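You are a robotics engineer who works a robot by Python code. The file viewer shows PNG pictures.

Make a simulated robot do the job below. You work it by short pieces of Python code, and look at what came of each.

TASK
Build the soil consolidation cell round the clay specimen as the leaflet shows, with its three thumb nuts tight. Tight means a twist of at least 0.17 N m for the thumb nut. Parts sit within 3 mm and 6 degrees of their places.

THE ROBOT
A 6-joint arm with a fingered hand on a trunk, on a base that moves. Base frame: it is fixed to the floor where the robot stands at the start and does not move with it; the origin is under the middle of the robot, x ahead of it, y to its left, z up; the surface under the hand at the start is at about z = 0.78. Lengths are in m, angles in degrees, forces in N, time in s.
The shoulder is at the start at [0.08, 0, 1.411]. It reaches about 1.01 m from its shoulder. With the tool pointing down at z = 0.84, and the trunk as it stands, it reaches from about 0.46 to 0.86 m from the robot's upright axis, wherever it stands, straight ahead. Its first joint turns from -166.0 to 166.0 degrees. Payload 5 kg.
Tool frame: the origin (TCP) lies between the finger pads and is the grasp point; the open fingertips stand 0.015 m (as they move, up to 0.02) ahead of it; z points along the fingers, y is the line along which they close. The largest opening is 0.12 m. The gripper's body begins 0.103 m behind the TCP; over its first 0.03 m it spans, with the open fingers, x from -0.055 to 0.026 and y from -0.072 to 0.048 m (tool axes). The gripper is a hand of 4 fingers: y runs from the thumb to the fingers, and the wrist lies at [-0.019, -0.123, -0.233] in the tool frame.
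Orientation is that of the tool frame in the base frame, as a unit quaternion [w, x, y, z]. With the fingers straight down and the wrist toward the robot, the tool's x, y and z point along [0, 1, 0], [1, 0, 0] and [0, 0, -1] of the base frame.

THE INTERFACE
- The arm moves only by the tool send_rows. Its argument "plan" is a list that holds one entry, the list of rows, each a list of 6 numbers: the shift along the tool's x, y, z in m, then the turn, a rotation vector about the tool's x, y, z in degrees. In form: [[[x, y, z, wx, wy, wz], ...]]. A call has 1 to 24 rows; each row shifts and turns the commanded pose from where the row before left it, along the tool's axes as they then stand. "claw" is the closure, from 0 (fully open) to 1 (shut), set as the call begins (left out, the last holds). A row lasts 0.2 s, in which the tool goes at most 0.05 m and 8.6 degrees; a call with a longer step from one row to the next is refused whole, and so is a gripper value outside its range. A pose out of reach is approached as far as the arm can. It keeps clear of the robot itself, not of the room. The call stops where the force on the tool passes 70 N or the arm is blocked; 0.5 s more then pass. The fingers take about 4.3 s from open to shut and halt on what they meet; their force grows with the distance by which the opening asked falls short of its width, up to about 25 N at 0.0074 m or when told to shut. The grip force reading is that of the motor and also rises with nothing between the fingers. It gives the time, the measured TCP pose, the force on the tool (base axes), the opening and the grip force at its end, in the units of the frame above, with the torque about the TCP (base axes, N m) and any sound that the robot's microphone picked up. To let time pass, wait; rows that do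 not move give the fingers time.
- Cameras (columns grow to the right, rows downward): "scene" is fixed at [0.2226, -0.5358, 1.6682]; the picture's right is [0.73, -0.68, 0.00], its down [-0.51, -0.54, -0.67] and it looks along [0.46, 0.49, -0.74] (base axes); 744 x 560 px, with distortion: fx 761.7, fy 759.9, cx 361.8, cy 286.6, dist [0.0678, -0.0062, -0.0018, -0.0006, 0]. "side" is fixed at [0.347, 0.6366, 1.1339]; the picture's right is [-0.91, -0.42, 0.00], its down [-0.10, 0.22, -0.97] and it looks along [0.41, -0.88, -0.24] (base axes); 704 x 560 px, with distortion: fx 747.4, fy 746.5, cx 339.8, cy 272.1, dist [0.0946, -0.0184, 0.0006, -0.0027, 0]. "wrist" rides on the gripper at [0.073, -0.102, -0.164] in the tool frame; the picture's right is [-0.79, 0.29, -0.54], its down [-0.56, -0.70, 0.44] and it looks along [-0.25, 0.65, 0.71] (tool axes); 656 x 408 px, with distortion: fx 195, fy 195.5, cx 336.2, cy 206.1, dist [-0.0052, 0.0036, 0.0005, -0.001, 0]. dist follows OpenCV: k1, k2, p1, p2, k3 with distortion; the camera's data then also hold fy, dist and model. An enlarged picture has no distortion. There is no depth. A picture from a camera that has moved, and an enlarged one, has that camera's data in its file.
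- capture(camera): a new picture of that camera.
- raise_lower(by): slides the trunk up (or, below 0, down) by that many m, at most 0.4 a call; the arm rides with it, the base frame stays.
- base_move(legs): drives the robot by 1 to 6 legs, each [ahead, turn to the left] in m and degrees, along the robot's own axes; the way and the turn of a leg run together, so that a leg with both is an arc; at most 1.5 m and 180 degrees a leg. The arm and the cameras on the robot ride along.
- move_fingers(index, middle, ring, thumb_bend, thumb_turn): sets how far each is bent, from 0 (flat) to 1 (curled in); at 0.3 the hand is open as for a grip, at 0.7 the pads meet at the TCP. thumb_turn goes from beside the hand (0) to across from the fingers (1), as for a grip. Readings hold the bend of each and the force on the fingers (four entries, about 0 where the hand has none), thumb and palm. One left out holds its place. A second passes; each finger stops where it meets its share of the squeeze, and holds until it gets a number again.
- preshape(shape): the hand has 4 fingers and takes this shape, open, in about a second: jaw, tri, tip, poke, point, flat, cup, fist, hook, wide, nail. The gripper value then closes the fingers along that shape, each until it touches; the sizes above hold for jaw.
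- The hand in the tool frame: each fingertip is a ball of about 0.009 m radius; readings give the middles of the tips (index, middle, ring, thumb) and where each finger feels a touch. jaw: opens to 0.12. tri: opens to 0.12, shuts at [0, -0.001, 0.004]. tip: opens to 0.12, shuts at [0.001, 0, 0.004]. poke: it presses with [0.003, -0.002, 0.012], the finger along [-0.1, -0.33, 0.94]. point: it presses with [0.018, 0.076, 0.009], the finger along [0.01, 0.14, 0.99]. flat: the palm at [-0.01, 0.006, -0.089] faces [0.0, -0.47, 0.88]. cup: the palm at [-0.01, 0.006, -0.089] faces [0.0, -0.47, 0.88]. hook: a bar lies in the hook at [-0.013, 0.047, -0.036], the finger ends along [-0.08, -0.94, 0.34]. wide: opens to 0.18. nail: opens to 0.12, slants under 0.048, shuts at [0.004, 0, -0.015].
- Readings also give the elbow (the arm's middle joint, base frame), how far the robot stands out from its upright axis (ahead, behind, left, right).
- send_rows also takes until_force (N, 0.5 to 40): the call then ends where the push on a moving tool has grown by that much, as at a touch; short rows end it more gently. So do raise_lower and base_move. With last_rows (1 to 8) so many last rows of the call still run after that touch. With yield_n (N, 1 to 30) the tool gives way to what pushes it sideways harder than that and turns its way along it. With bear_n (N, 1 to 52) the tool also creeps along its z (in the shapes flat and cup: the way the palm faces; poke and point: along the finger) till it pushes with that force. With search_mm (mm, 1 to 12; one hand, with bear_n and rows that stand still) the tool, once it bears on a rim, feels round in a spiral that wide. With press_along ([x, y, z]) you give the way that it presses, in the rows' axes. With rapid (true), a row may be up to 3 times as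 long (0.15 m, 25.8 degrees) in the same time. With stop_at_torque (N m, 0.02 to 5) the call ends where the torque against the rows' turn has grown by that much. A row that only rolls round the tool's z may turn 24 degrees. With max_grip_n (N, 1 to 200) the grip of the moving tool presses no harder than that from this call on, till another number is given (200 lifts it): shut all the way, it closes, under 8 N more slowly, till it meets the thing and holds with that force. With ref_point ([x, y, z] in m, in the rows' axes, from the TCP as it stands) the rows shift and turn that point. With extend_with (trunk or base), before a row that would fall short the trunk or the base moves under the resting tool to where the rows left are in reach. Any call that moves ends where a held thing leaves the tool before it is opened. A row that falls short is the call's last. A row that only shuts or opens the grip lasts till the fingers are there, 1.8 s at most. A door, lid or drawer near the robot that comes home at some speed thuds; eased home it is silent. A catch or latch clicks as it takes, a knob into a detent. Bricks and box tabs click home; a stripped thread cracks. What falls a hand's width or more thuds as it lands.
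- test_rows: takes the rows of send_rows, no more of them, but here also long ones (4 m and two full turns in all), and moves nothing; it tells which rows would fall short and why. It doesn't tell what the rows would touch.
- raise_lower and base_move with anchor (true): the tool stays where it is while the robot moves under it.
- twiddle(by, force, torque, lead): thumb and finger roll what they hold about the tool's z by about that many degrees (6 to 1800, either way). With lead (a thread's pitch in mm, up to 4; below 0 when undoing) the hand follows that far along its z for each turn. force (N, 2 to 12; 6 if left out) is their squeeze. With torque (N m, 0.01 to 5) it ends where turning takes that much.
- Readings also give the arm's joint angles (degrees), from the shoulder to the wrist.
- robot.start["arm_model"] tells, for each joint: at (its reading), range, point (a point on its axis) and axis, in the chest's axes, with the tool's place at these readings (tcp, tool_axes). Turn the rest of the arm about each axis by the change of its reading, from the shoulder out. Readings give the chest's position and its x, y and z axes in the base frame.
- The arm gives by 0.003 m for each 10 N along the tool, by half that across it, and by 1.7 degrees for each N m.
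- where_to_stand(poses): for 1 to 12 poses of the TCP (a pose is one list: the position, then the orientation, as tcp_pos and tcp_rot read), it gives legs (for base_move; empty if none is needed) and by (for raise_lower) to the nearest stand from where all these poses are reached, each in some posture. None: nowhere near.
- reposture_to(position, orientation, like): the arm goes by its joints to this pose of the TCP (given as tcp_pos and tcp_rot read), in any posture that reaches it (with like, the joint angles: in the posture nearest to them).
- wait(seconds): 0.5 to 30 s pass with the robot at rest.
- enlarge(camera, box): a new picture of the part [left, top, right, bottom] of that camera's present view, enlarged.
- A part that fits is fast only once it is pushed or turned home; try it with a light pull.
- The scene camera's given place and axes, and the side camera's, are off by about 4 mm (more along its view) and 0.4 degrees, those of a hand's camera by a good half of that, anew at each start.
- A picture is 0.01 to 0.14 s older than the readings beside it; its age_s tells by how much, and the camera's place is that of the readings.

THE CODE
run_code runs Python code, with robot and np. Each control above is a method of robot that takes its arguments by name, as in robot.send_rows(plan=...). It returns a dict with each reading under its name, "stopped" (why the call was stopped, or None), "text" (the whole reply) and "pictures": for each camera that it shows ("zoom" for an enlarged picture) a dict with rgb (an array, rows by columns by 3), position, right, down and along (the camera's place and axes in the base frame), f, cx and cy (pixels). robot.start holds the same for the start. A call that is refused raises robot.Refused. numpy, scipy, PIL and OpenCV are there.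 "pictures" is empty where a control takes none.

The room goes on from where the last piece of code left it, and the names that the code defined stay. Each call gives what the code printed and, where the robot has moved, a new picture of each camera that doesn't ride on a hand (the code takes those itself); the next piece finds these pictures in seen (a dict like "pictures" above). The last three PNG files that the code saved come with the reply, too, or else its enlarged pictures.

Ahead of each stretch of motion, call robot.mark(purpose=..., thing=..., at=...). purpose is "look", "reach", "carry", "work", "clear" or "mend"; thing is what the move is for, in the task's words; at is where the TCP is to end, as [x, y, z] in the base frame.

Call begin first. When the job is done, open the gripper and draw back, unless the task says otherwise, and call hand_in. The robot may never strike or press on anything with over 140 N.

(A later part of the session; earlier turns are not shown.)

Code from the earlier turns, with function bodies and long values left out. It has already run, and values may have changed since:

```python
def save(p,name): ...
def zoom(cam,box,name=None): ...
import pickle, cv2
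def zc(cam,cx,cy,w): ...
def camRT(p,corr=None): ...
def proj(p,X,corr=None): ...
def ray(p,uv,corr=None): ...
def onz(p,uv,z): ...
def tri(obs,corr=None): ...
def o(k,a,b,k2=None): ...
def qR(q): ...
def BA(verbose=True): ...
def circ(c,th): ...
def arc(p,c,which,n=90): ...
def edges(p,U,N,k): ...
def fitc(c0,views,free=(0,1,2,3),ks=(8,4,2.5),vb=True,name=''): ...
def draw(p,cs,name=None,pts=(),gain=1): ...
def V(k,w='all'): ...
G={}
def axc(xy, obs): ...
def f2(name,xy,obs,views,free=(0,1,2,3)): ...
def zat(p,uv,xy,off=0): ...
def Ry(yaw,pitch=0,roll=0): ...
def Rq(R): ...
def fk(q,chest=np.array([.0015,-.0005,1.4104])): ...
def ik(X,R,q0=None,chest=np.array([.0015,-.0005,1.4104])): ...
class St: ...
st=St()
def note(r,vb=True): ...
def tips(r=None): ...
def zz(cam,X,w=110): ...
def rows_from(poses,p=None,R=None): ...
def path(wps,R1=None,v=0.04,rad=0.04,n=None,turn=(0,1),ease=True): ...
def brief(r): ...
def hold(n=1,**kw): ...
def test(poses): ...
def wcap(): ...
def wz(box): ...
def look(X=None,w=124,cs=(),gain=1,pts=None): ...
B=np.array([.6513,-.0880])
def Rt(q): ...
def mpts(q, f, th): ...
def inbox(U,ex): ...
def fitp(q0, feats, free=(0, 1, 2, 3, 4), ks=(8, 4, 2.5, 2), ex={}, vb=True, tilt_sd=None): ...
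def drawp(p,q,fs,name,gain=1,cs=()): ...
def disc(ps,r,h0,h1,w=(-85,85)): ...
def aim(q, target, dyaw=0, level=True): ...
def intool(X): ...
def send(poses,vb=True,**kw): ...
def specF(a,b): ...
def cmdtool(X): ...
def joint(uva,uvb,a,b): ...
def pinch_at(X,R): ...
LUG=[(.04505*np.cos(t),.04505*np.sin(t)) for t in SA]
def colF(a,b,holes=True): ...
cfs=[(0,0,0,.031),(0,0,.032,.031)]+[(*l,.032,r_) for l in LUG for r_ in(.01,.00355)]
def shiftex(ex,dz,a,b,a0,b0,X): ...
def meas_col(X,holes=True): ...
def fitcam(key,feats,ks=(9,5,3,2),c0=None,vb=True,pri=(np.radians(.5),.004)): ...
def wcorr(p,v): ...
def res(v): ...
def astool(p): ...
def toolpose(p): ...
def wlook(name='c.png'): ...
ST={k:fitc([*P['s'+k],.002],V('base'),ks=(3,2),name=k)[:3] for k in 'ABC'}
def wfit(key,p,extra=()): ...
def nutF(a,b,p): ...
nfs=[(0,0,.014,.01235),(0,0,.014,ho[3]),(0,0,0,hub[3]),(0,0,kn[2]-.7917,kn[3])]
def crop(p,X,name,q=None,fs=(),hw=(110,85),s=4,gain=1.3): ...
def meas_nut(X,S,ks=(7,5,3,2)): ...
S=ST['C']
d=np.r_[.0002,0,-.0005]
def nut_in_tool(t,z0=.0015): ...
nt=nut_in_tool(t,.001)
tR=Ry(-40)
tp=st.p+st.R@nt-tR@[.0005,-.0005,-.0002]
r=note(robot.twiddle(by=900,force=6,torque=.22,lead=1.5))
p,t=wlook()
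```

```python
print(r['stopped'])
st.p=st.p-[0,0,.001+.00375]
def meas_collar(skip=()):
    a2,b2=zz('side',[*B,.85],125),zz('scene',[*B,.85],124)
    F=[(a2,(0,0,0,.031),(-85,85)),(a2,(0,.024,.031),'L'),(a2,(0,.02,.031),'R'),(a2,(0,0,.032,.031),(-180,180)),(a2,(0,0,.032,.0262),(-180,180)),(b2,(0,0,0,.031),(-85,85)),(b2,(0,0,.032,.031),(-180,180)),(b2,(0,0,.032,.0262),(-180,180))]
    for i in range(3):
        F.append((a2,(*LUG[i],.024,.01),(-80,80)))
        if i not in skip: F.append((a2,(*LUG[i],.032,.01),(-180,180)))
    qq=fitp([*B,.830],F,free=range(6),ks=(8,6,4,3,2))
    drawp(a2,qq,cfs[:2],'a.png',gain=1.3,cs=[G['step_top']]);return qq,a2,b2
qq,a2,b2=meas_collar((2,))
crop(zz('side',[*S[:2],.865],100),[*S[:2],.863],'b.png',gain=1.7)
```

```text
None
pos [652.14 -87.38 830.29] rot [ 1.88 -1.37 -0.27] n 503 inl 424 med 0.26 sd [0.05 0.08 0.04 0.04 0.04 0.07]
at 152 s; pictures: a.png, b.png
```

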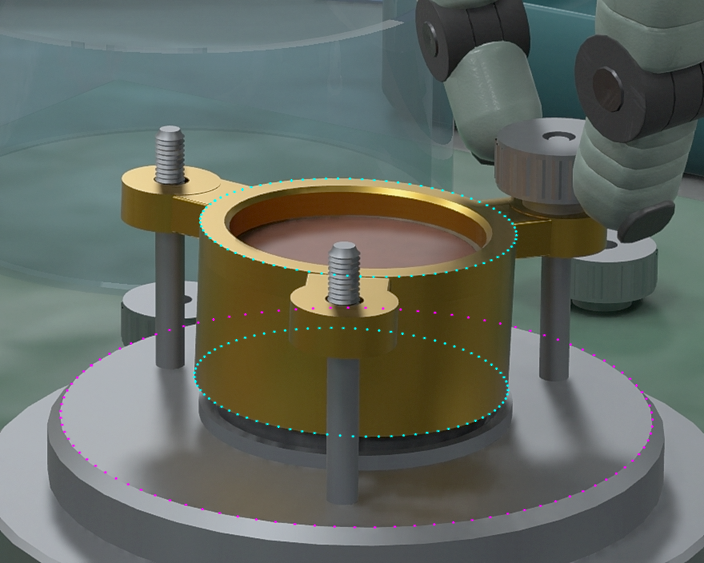

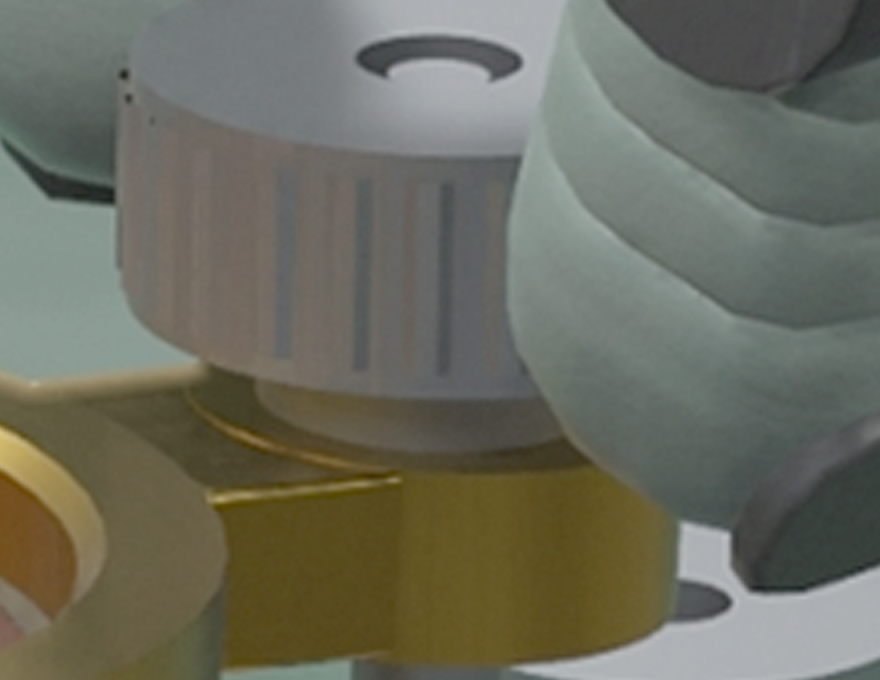

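```python
robot.mark(purpose='mend',thing='thumb nut',at=st.p.tolist())
r=note(robot.twiddle(by=-310,force=6),False);brief(r)
q,q2=meas_nut([*S[:2],.862],S)
qq,a2,b2=meas_collar((2,))
```

```text
clock: 174.7; tcp_pos: [0.623, -0.1227, 0.8752]; wrist_force: [0.6, 0.1, 0.0]; mean force: [-1.11, 0.67, 0.01]; ft_torque: [0.01, 0.0, -0.06]; opening: 0.0303; gripper_force: 0.0; finger forces: [0.0, 0.1, 0.0, 0.0, 0.1, 0.1]; fingertips: [[0.0016, 0.0241, 0.0056], [-0.0116, -0.0025, -0.0601], [-0.0328, -0.006, -0.0702], [0.0, -0.0248, 0.0034]]; joint angles: [7.7, 10.3, 0.0, 102.0, -18.9, -80.5, 30.1]; chest position: [0.0015, -0.0002, 1.4104]; fingers rolled: -310.0; strokes: 10
  err mm [ 0.88 -0.97 -0.42] deg [ 0.16  0.2  -0.1 ] stopped None
pos [ 622.28 -122.04  862.06] rot [0. 0. 0.] n 223 inl 186 med 0.3 sd [0.05 0.05 0.03]
pos [ 622.3  -122.01  862.05] rot [ 0.16 -0.05  0.  ] n 216 inl 186 med 0.26 sd [0.12 0.08 0.03 0.27 0.44]
pos [651.15 -87.65 829.81] rot [ 0.01  0.03 -0.78] n 508 inl 422 med 0.27 sd [0.04 0.07 0.03 0.04 0.04 0.06]
at 175 s; pictures: scene, side, b.png, a.png
```

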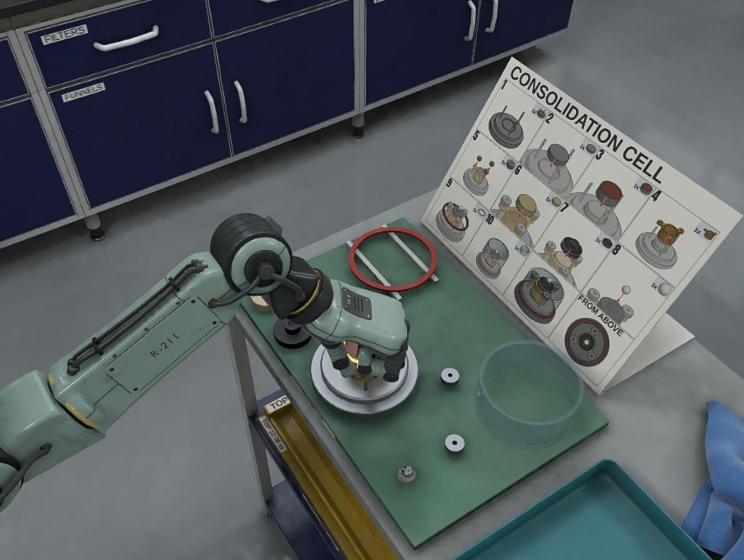

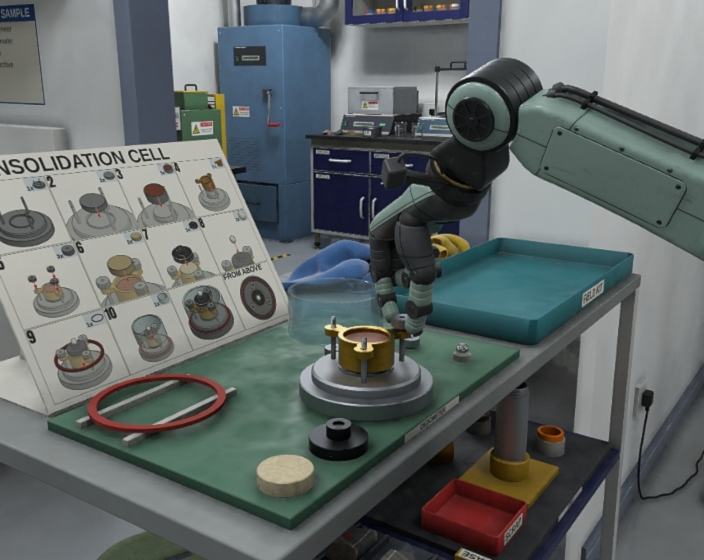

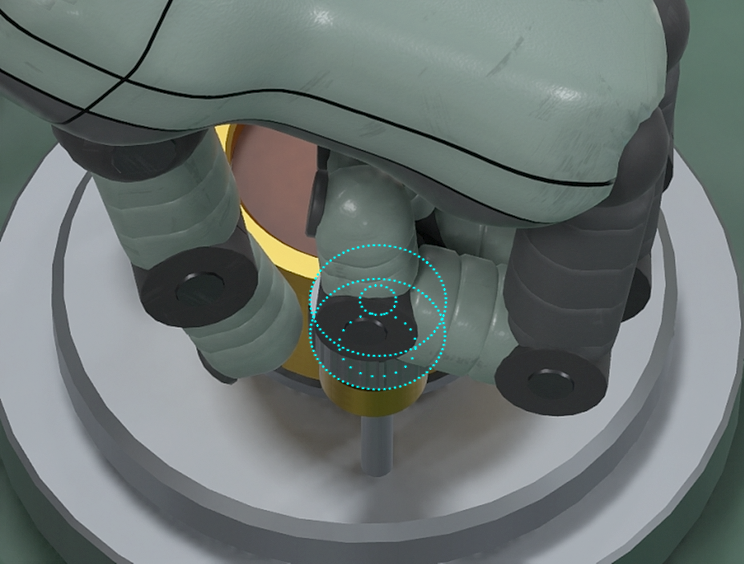

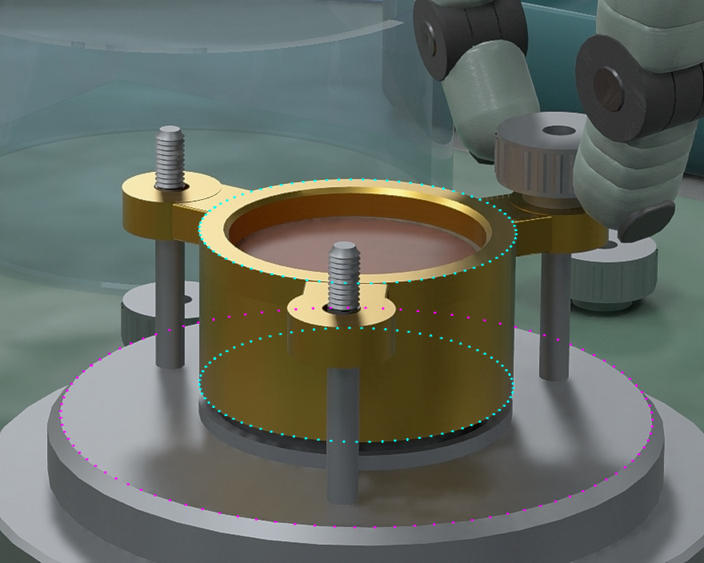

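```python
CH=[[(0.5,27.5,5,9),(4,38,-11,10),(8,47,-36,11),(12,35,-85,12)],[(-11,6,-32,10),(-11,37,-30,11),(-11,35,-85,12)],[(-33.5,-4.6,-46.6,11),(-33.5,27,-35,12),(-35,28,-88,12)],[(0,-28.5,3.5,10),(1,-39,-17,12.5),(1,-47,-55,15)]]
SP=np.concatenate([np.linspace(c[i],c[i+1],8) for c in CH for i in range(len(c)-1)])/1000
def wallclear(X,R):
    W=SP[:,:3]@R.T+X;rr=np.linalg.norm(W[:,:2]-G['wall_o'][:2],axis=1)
    return (np.hypot(np.maximum(abs(rr-.0645)-.0025,0),np.maximum(W[:,2]-.8516,0))-SP[:,3]).min()
for k in('n1','n3'):
    print(k,[(y,round(1000*wallclear(np.r_[G[k][:2],.8075],Ry(y)))) for y in range(-130,100,10)])
print([(y,ro,round(1000*wallclear(np.r_[G['n1'][:2],.8075],Ry(y,0,ro)))) for y in (45,50,55,60) for ro in(0,-5)])
for y in(50,55,60): test([(np.r_[G['n1'][:2],.8075],Ry(y))])
```

```text
n1 [(-130, 9), (-120, 2), (-110, -6), (-100, -11), (-90, -11), (-80, -11), (-70, -11), (-60, -11), (-50, -11), (-40, -9), (-30, -12), (-20, -12), (-10, -12), (0, -12), (10, -10), (20, -6), (30, -5), (40, -4), (50, -3), (60, 0), (70, 0), (80, -7), (90, -12)]
n3 [(-130, 23), (-120, 31), (-110, 39), (-100, 41), (-90, 34), (-80, 26), (-70, 18), (-60, 11), (-50, 5), (-40, -1), (-30, -4), (-20, -5), (-10, -4), (0, -1), (10, 4), (20, 2), (30, -1), (40, -2), (50, -1), (60, 2), (70, 6), (80, 9), (90, 9)]
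[(45, 0, -4), (45, -5, 1), (50, 0, -3), (50, -5, 2), (55, 0, -1), (55, -5, 3), (60, 0, 0), (60, -5, 4)]
every row is in reach
fingertips at the last pose, as now bent (base frame): [[0.747, -0.159, 0.804], [0.738, -0.187, 0.869], [0.753, -0.203, 0.879], [0.716, -0.197, 0.805]]
would fall short: row 1 (row 1: the arm is stretched; short by 0.004 m and 2.0 degrees; the last pose is in reach with the trunk moved by -0.05 m; with extend_with the robot looks for a place from which the rows are in reach)
fingertips at the last pose, as now bent (base frame): [[0.745, -0.158, 0.804], [0.739, -0.186, 0.869], [0.755, -0.202, 0.879], [0.717, -0.198, 0.805]]
would fall short: row 1 (row 1: the arm is stretched; short by 0.008 m and 5.0 degrees; the last pose is in reach with the trunk moved by -0.05 m; with extend_with the robot looks for a place from which the rows are in reach)
fingertips at the last pose, as now bent (base frame): [[0.743, -0.156, 0.804], [0.74, -0.186, 0.869], [0.757, -0.199, 0.879], [0.719, -0.199, 0.805]]
at 175 s; pictures: scene, side
```

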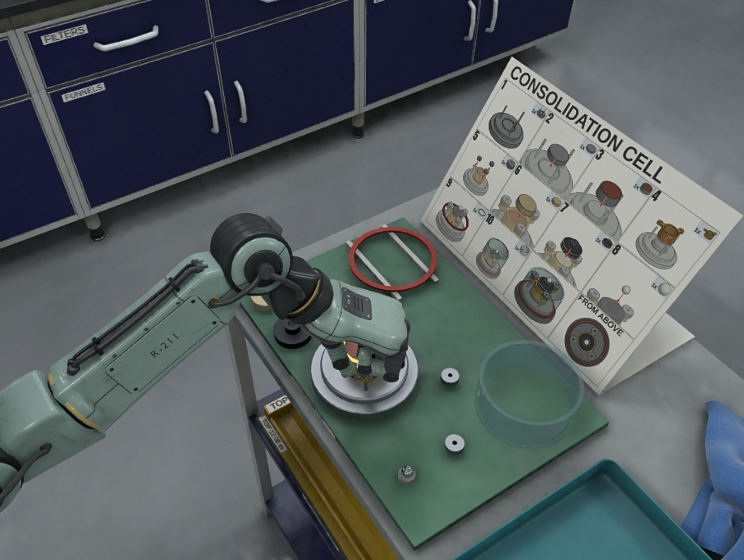

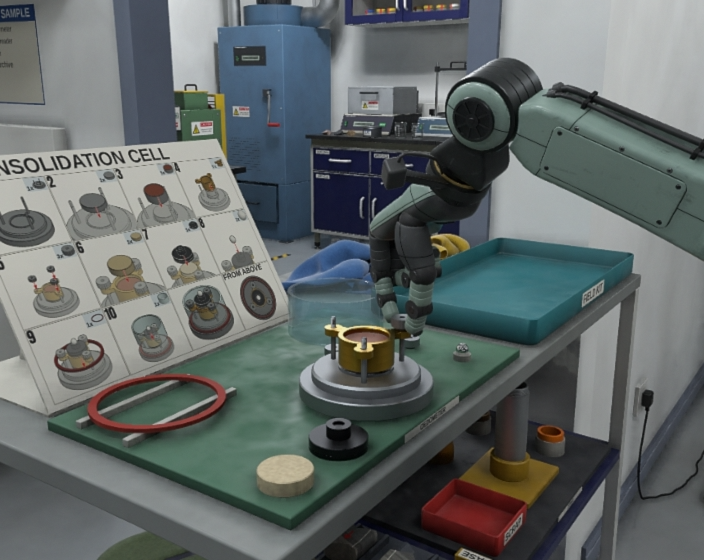

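```python
for ro in(-15,-20,-25):
    print(ro,[(y,round(1000*wallclear(np.r_[G['n1'][:2],.8032]-Ry(y,0,ro)@[0,0,.0043],Ry(y,0,ro))),round(ik(np.r_[G['n1'][:2],.8075],Ry(y,0,ro))[1])) for y in (0,10,20,30,40,50)])
print(Ry(30,0,-18)[:,2], ik(np.r_[G['n1'][:2],.8075],Ry(30,0,-18))[0])
```

```text
-15 [(0, -2, 0), (10, 2, 0), (20, 7, 0), (30, 10, 0), (40, 11, 0), (50, 11, 0)]
-20 [(0, 2, 0), (10, 6, 0), (20, 11, 0), (30, 14, 0), (40, 16, 0), (50, 16, 0)]
-25 [(0, 6, 0), (10, 10, 0), (20, 15, 0), (30, 19, 0), (40, 21, 0), (50, 21, 0)]
[ 0.1545 -0.2676 -0.9511] [ 20.2546  25.4872   0.      66.8831  21.2911 -57.1381 -62.2555]
at 175 s; pictures: none, as the robot has not moved
```

```python
OC=np.array([-.0010,-.0010,0]);PC=np.array([.0004,-.0005,.0043])
tR=Ry(30,0,-16); tp=pinch_at([*G['n1'][:2],.8037],tR)
robot.mark(purpose='reach',thing='second thumb nut',at=tp.tolist())
ps=path([[st.p[0],st.p[1],.918],[tp[0],tp[1],.91],tp+[0,0,.018]],tR,v=.022,rad=[.022,.04],turn=(0.12,.8));print(len(ps));test(ps)
r=send(ps,claw=.70)
colc=[[*qq[:2],.8619,.031],[*qq[:2],.8619,.0262]]
p,t=wlook()
a,b=look()
```

```text
16
every row is in reach
fingertips at the last pose, as now bent (base frame): [[0.754, -0.164, 0.822], [0.727, -0.172, 0.888], [0.734, -0.189, 0.904], [0.712, -0.189, 0.824]]
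clock: 178.3; tcp_pos: [0.7321, -0.1753, 0.8258]; wrist_force: [-0.1, 0.7, -0.4]; ft_torque: [0.0, -0.03, 0.02]; opening: 0.0348; gripper_force: 0.0; finger forces: [0.0, 0.0, 0.0, 0.1, 0.0, 0.0]; fingertips: [[0.0007, 0.0253, 0.0045], [-0.012, -0.0037, -0.0563], [-0.033, -0.009, -0.0641], [0.0001, -0.0276, 0.0042]]; joint angles: [20.7, 26.7, 0.0, 68.4, 21.8, -61.2, -60.7]; joints allow a turn about the tool's z of: [130.0, -50.0]; chest position: [0.0015, -0.0004, 1.4104]
  err mm [-0.74 -1.22 -0.14] deg [-0.    0.06 -0.13] stopped None
at 178 s; pictures: scene, side, c.png, a.png, b.png
```

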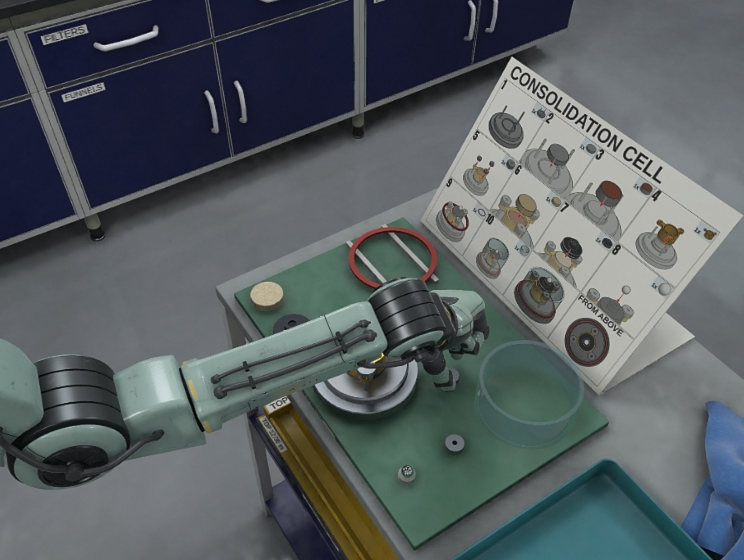

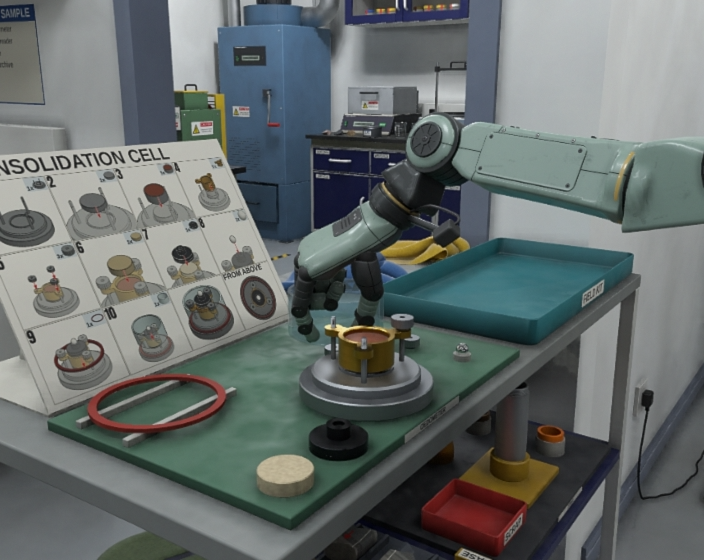

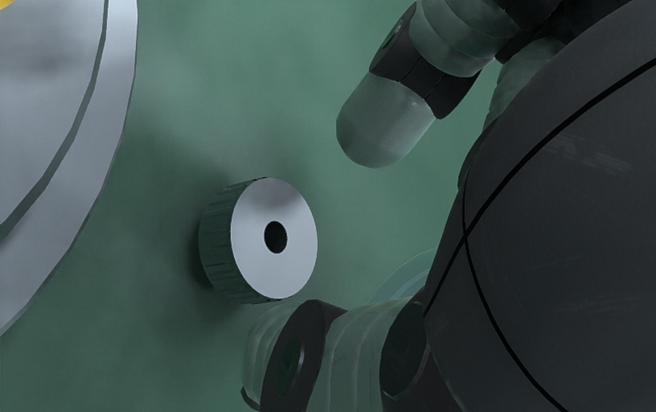

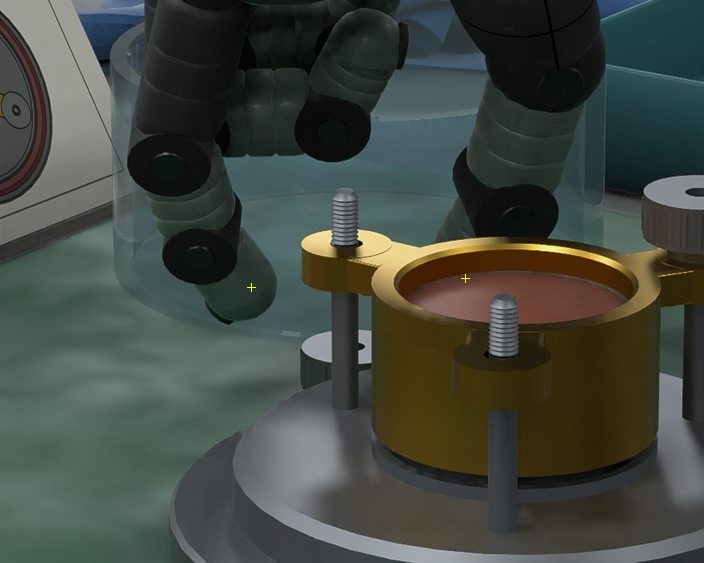

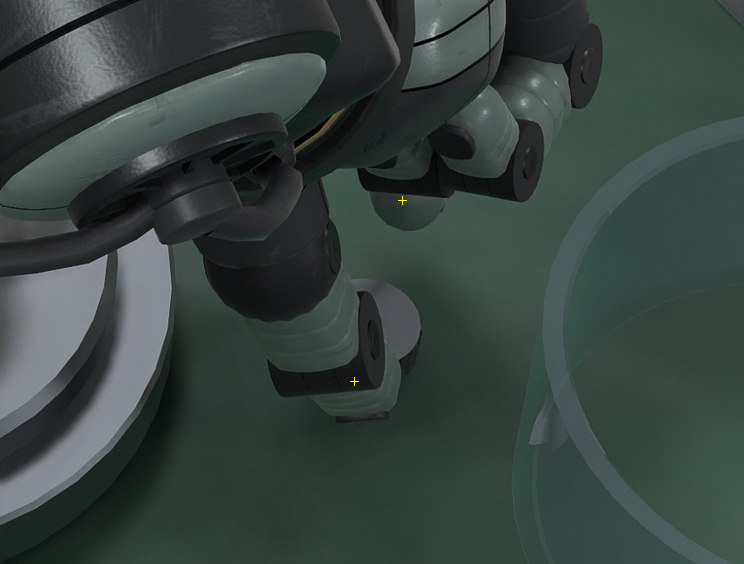

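```python
Xi=tri([(a,(242,286)),(b,(408,197))]);print(Xi)
print('pinch centre from index',Xi[0]-st.R@[0,.0268,.0005], 'nut',G['n1'])
def wobj(t,uv,z):
    # point seen in hand camera at height z, relative to the pinch centre (base axes)
    C,d=ray(t,uv);Rm=qR(st.r['tcp_rot']);C=Rm@C+st.p;d=Rm@d;return C+d*(z-C[2])/d[2]-(st.p+Rm@PC)
print(wobj(t,(275.5,237),.8056)*1000)
```

```text
(array([ 0.7562, -0.165 ,  0.821 ]), [np.float64(0.00031999521335886123), np.float64(0.000319995213358847)])
pinch centre from index [ 0.7329 -0.1783  0.8215] nut [ 0.7318 -0.176   0.8056  0.0123]
[ -0.4416   2.1137 -16.1001]
at 178 s; pictures: none, as the robot has not moved
```

```python
tp=st.p+[-.0005,.0014,-.0183]
r=send(path([tp+[0,0,.011],tp],v=.006,rad=.004)+[(tp,st.R)],until_force=3)
p,t=wlook('a.png')
def hole_px(t,guess=(335,223),rad=70):
    g=t['rgb'].astype(float).mean(-1);m=(g<cv2.medianBlur(g.astype(np.uint8),61)*.72).astype(np.uint8)
    n,lab,stt,cen=cv2.connectedComponentsWithStats(m)
    c=[(np.linalg.norm(cen[i]-guess),cen[i]) for i in range(1,n) if 300<stt[i,4]<1100 and stt[i,2]<42 and stt[i,3]<42]
    return min(c,key=lambda v:v[0])[1]
e=wobj(t,hole_px(t),.8056);print(hole_px(t),e*1000)
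if not r['stopped'] and np.linalg.norm(e[:2])<.0013:
    r=hold(1,claw=1,max_grip_n=8)
    p,t=wlook()
```

```text
clock: 179.9; tcp_pos: [0.7309, -0.1743, 0.8098]; wrist_force: [-0.6, 0.4, 0.9]; ft_torque: [0.0, -0.02, 0.0]; opening: 0.0348; gripper_force: 0.1; finger forces: [0.0, 0.0, 0.0, 0.1, 0.0, 0.0]; fingertips: [[0.0007, 0.0253, 0.0045], [-0.012, -0.0037, -0.0563], [-0.033, -0.009, -0.0641], [0.0001, -0.0276, 0.0042]]; joint angles: [20.5, 26.6, 0.0, 65.7, 22.3, -58.6, -61.7]; joints allow a turn about the tool's z of: [130.0, -50.0]; chest position: [0.0014, -0.0003, 1.4104]
  err mm [-1.44 -1.62  2.16] deg [-0.06 -0.04 -0.12] stopped None
[342.0504 232.5528] [-0.6049  0.4829  2.199 ]
clock: 181.4; tcp_pos: [0.7309, -0.1742, 0.8098]; wrist_force: [-0.3, -0.6, -0.3]; mean force: [-0.05, -0.03, 0.01]; ft_torque: [0.05, 0.03, -0.01]; opening: 0.0227; gripper_force: 8.1; finger forces: [6.6, 0.0, 0.0, 0.1, 6.5, 0.1]; fingertips: [[0.0006, 0.0201, 0.0041], [-0.0124, -0.0043, -0.0611], [-0.0333, -0.009, -0.0707], [0.0002, -0.0186, 0.0036]]; touch: [[0.0012, 0.0142, 0.0039], -, -, [0.0006, -0.0097, 0.0023]]; joint angles: [20.5, 26.6, 0.0, 65.7, 22.3, -58.6, -61.7]; joints allow a turn about the tool's z of: [130.0, -50.0]; chest position: [0.0015, -0.0003, 1.4104]
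  err mm [-1.44 -1.52  2.16] deg [-0.06 -0.04 -0.12] stopped None
at 181 s; pictures: scene, side, a.png, c.png
```

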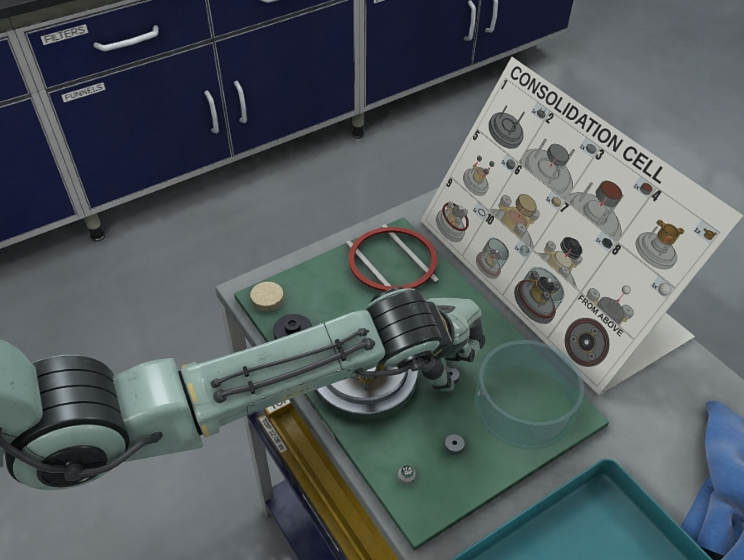

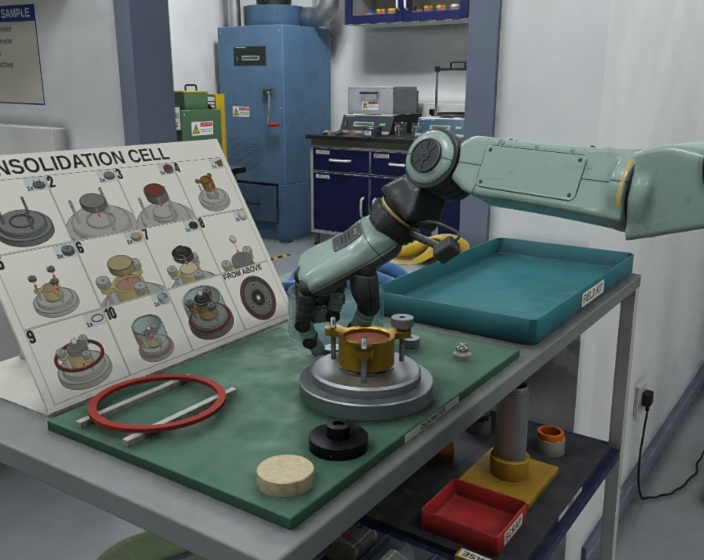

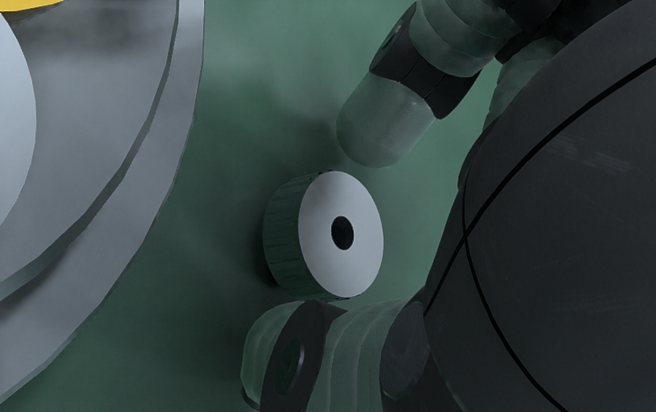

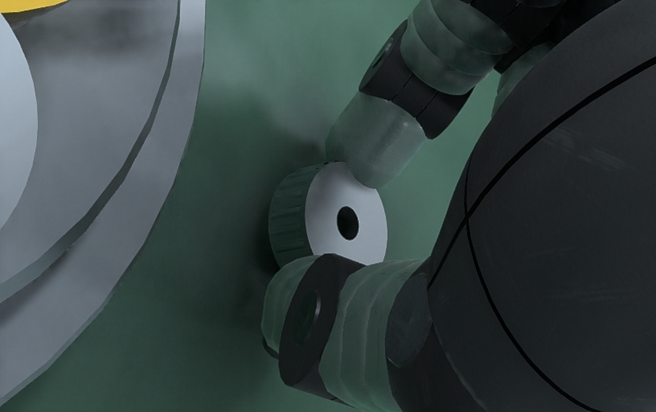

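```python
p,t=wlook(None);pb=wfit('w5',p,('seal_o','seal_i','cap_boss','n3'))
a,b=zz('side',G['n1'][:3],100),zz('scene',G['n1'][:3],100)
X=onz(p,(347.5,223),.8056)
FW=lambda p:[(p,(0,0,.014,.01235),(-180,180)),(p,(0,0,.014,.0033),(-180,180)),(p,(0,0,.0035,.01235),(-20,80))]
ex={'w5':[(328,100,425,190),(255,252,430,400)]}
q=fitp(X-[0,0,.014],FW(p),ex=ex,free=(0,1),ks=(5,3));q=fitp(q,FW(p),ex=ex,free=(0,1,3,4),ks=(5,4,3,2))
crop(p,X,'c.png',q,nfs,gain=1.6);crop(a,X,'a.png',q,nfs,gain=1.7);crop(b,X,'b.png',q,nfs,gain=1.6)
print(toolpose(p)[0],st.p)
```

```text
w5 [-0.06 -0.2   0.01] [-2.45  0.9   4.75] n 274 inl 258 med 0.24
pos [ 734.8  -175.11  791.6 ] rot [0. 0. 0.] n 107 inl 87 med 0.48 sd [0.06 0.04]
pos [ 734.4  -175.21  791.6 ] rot [-0.44  1.45  0.  ] n 107 inl 92 med 0.22 sd [0.13 0.21 0.78 0.58]
[ 0.7312 -0.175   0.8092] [ 0.7323 -0.1727  0.8076]
at 181 s; pictures: c.png, a.png, b.png
```

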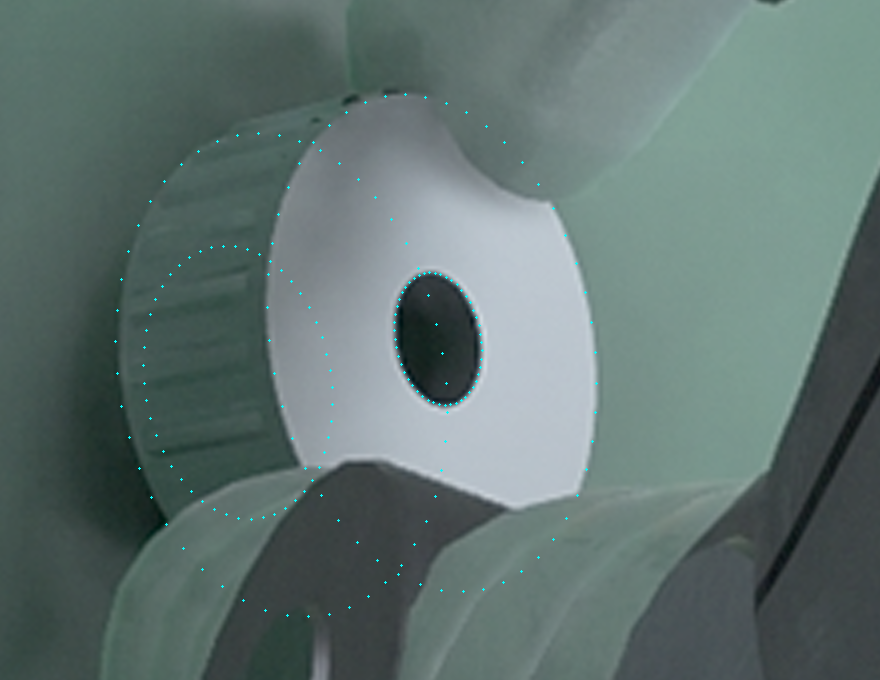

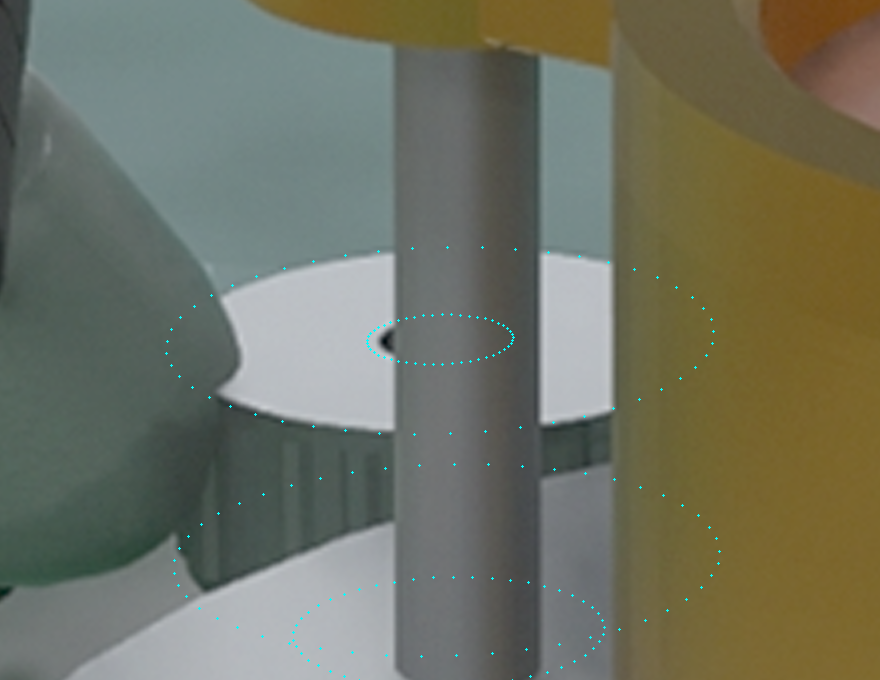

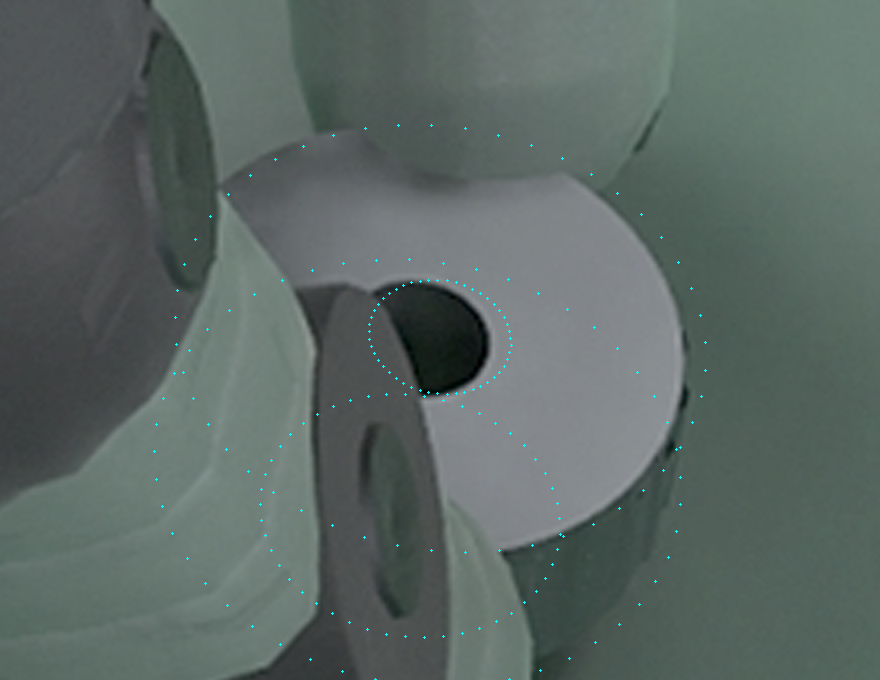

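```python
S=ST['A']
tp,tR=aim(np.r_[.7340,-.1746,.7917-.001,0,0,0],[*S[:2],.878],-10)
robot.mark(purpose='carry',thing='second thumb nut',at=(tp-[0,0,.012]).tolist())
ps=path([[st.p[0],st.p[1],.918],[tp[0],tp[1],.918],tp],tR,v=.022,rad=[.04,.022],turn=(.3,.9));print(len(ps))
r=send(ps+[ps[-1]])
a,b=look([*S[:2],.88],w=105,gain=1.4);p,t=wlook()
```

```text
16
clock: 185.1; tcp_pos: [0.6333, -0.0439, 0.8962]; wrist_force: [0.0, -1.1, -0.1]; ft_torque: [0.01, 0.02, 0.02]; opening: 0.0219; gripper_force: 8.3; finger forces: [6.4, 0.0, 0.1, 0.2, 6.3, 0.0]; fingertips: [[0.0012, 0.0198, 0.0054], [-0.011, -0.0017, -0.069], [-0.033, -0.0056, -0.0781], [0.0002, -0.0186, 0.0036]]; touch: [[0.0012, 0.0129, 0.0038], -, -, [0.0001, -0.0104, 0.0027]]; joint angles: [5.8, 9.1, 0.0, 106.3, 3.6, -75.9, -30.6]; joints allow a turn about the tool's z of: [130.0, -90.0]; chest position: [0.0015, -0.0002, 1.4104]
  err mm [-1.32 -0.34  1.26] deg [ 0.04  0.23 -0.3 ] stopped None
at 185 s; pictures: scene, side, a.png, b.png, c.png
```

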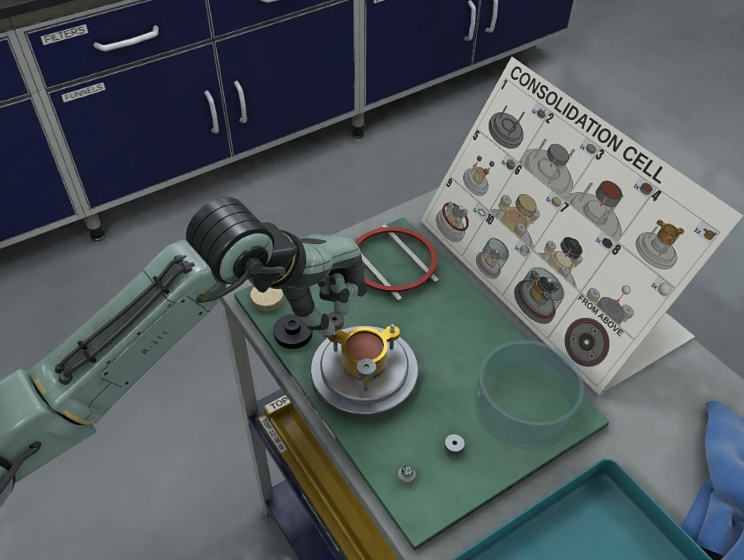

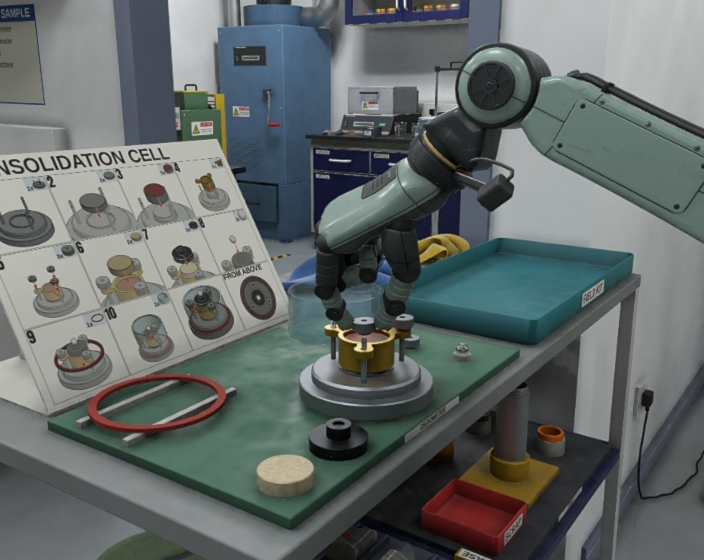

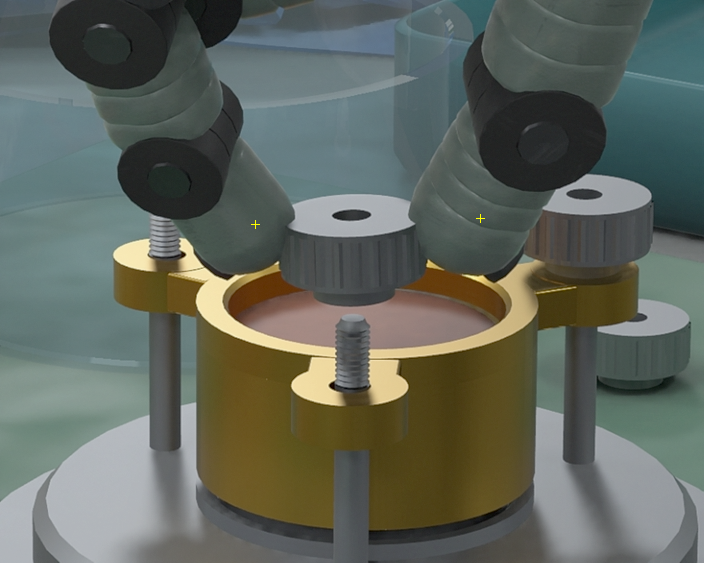

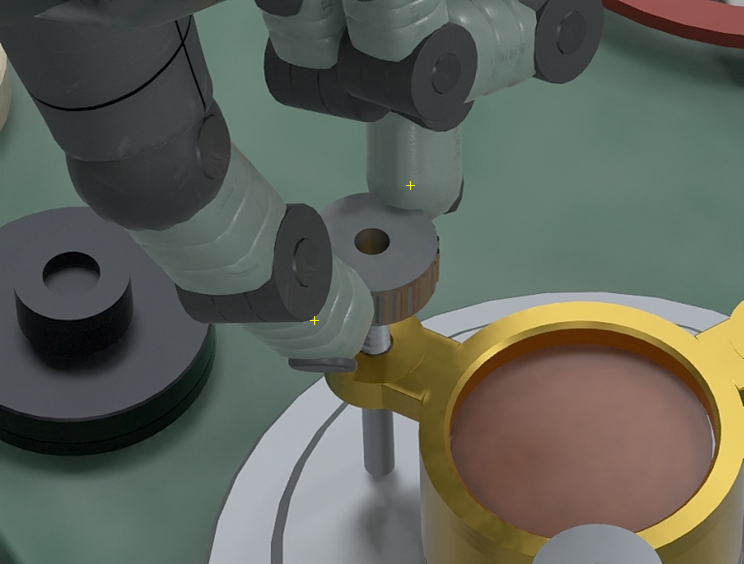

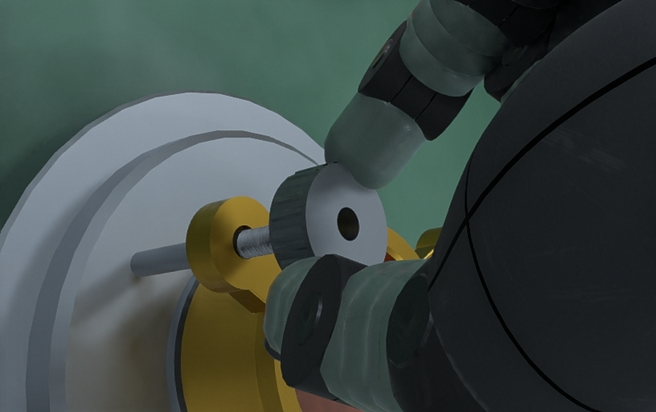

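```python
a0,b0=a,b;q0=np.r_[tri([(a,(351.5,215)),(b,(372,241))])[0]-[0,0,.014],0,0,0]
EXn={'side':[(200,150,296,250),(406,150,520,255)],'scene':[(365,100,470,215),(200,200,333,330),(300,258,376,380)]}
q,q2=meas_nut(q0[:3],S,ks=(3,2,2));print(S*1000,proj(a,S))
```

```text
pos [636.2  -45.43 878.71] rot [0. 0. 0.] n 251 inl 191 med 0.48 sd [0.04 0.04 0.03]
pos [636.05 -45.24 878.68] rot [1.08 1.03 0.  ] n 261 inl 212 med 0.3 sd [0.07 0.08 0.03 0.28 0.34]
[635.921  -45.7428 874.1908] [354.0385 317.1457]
at 185 s; pictures: a.png, b.png
```

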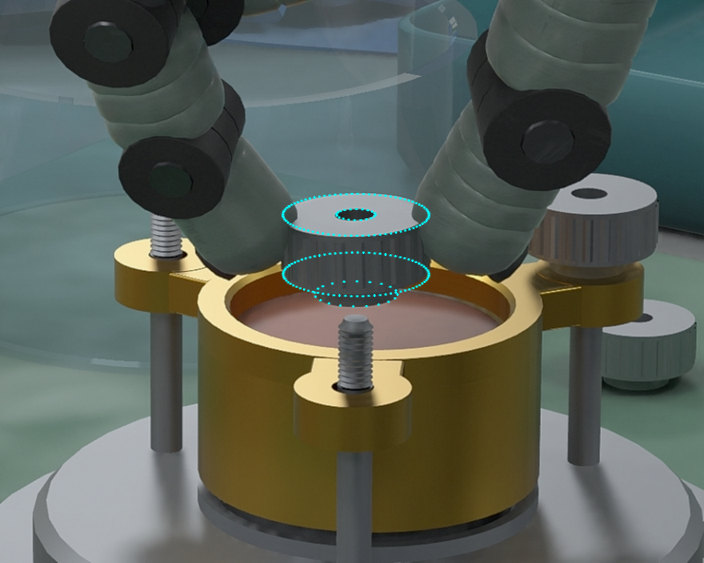

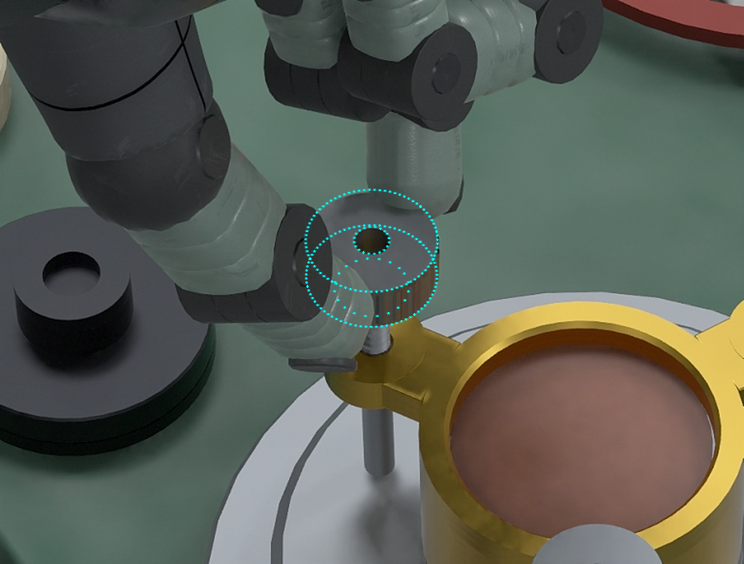

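```python
d=np.r_[-.0001,-.0003,0]
zs=np.cumsum([.001,.0015,.001,.0008,.0008,.0008,.001,.0015,.0015,.0012,.0008,.0006,.0005,0])
r=send([(st.p+d-[0,0,z],st.R) for z in zs],until_force=2.5)
q,q2=meas_nut([*S[:2],.8787+st.p[2]-.8949],S)
```

```text
clock: 187.9; tcp_pos: [0.6366, -0.0431, 0.8867]; wrist_force: [1.0, 0.4, -0.6]; ft_torque: [-0.01, 0.04, -0.02]; opening: 0.0215; gripper_force: 8.6; finger forces: [6.4, 0.0, 0.1, 0.0, 6.6, 0.0]; fingertips: [[0.0009, 0.0184, 0.0044], [-0.011, -0.0017, -0.069], [-0.033, -0.0056, -0.0781], [-0.001, -0.0186, 0.0033]]; touch: [[0.0008, 0.0132, 0.0038], -, -, [0.0, -0.0112, 0.0029]]; joint angles: [5.7, 8.8, 0.0, 105.0, 3.6, -74.2, -30.7]; joints allow a turn about the tool's z of: [130.0, -90.0]; chest position: [0.0014, -0.0002, 1.4104]; stopped in row 11: the force on the tool changed by as much as was asked; the commanded pose now lies on the row's line, as far along as the tool got
  err mm [2.08 0.76 2.06] deg [ 0.06  0.07 -0.27] stopped stopped in row 11: the force on the tool changed by as much as was asked; the commanded pose now lies on the row's line, as far along as the tool got
pos [636.75 -45.16 868.82] rot [0. 0. 0.] n 245 inl 185 med 0.5 sd [0.05 0.05 0.03]
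pos [636.58 -45.18 868.8 ] rot [-0.02  0.93  0.  ] n 254 inl 185 med 0.49 sd [0.11 0.08 0.03 0.33 0.54]
at 188 s; pictures: scene, side, a.png, b.png
```

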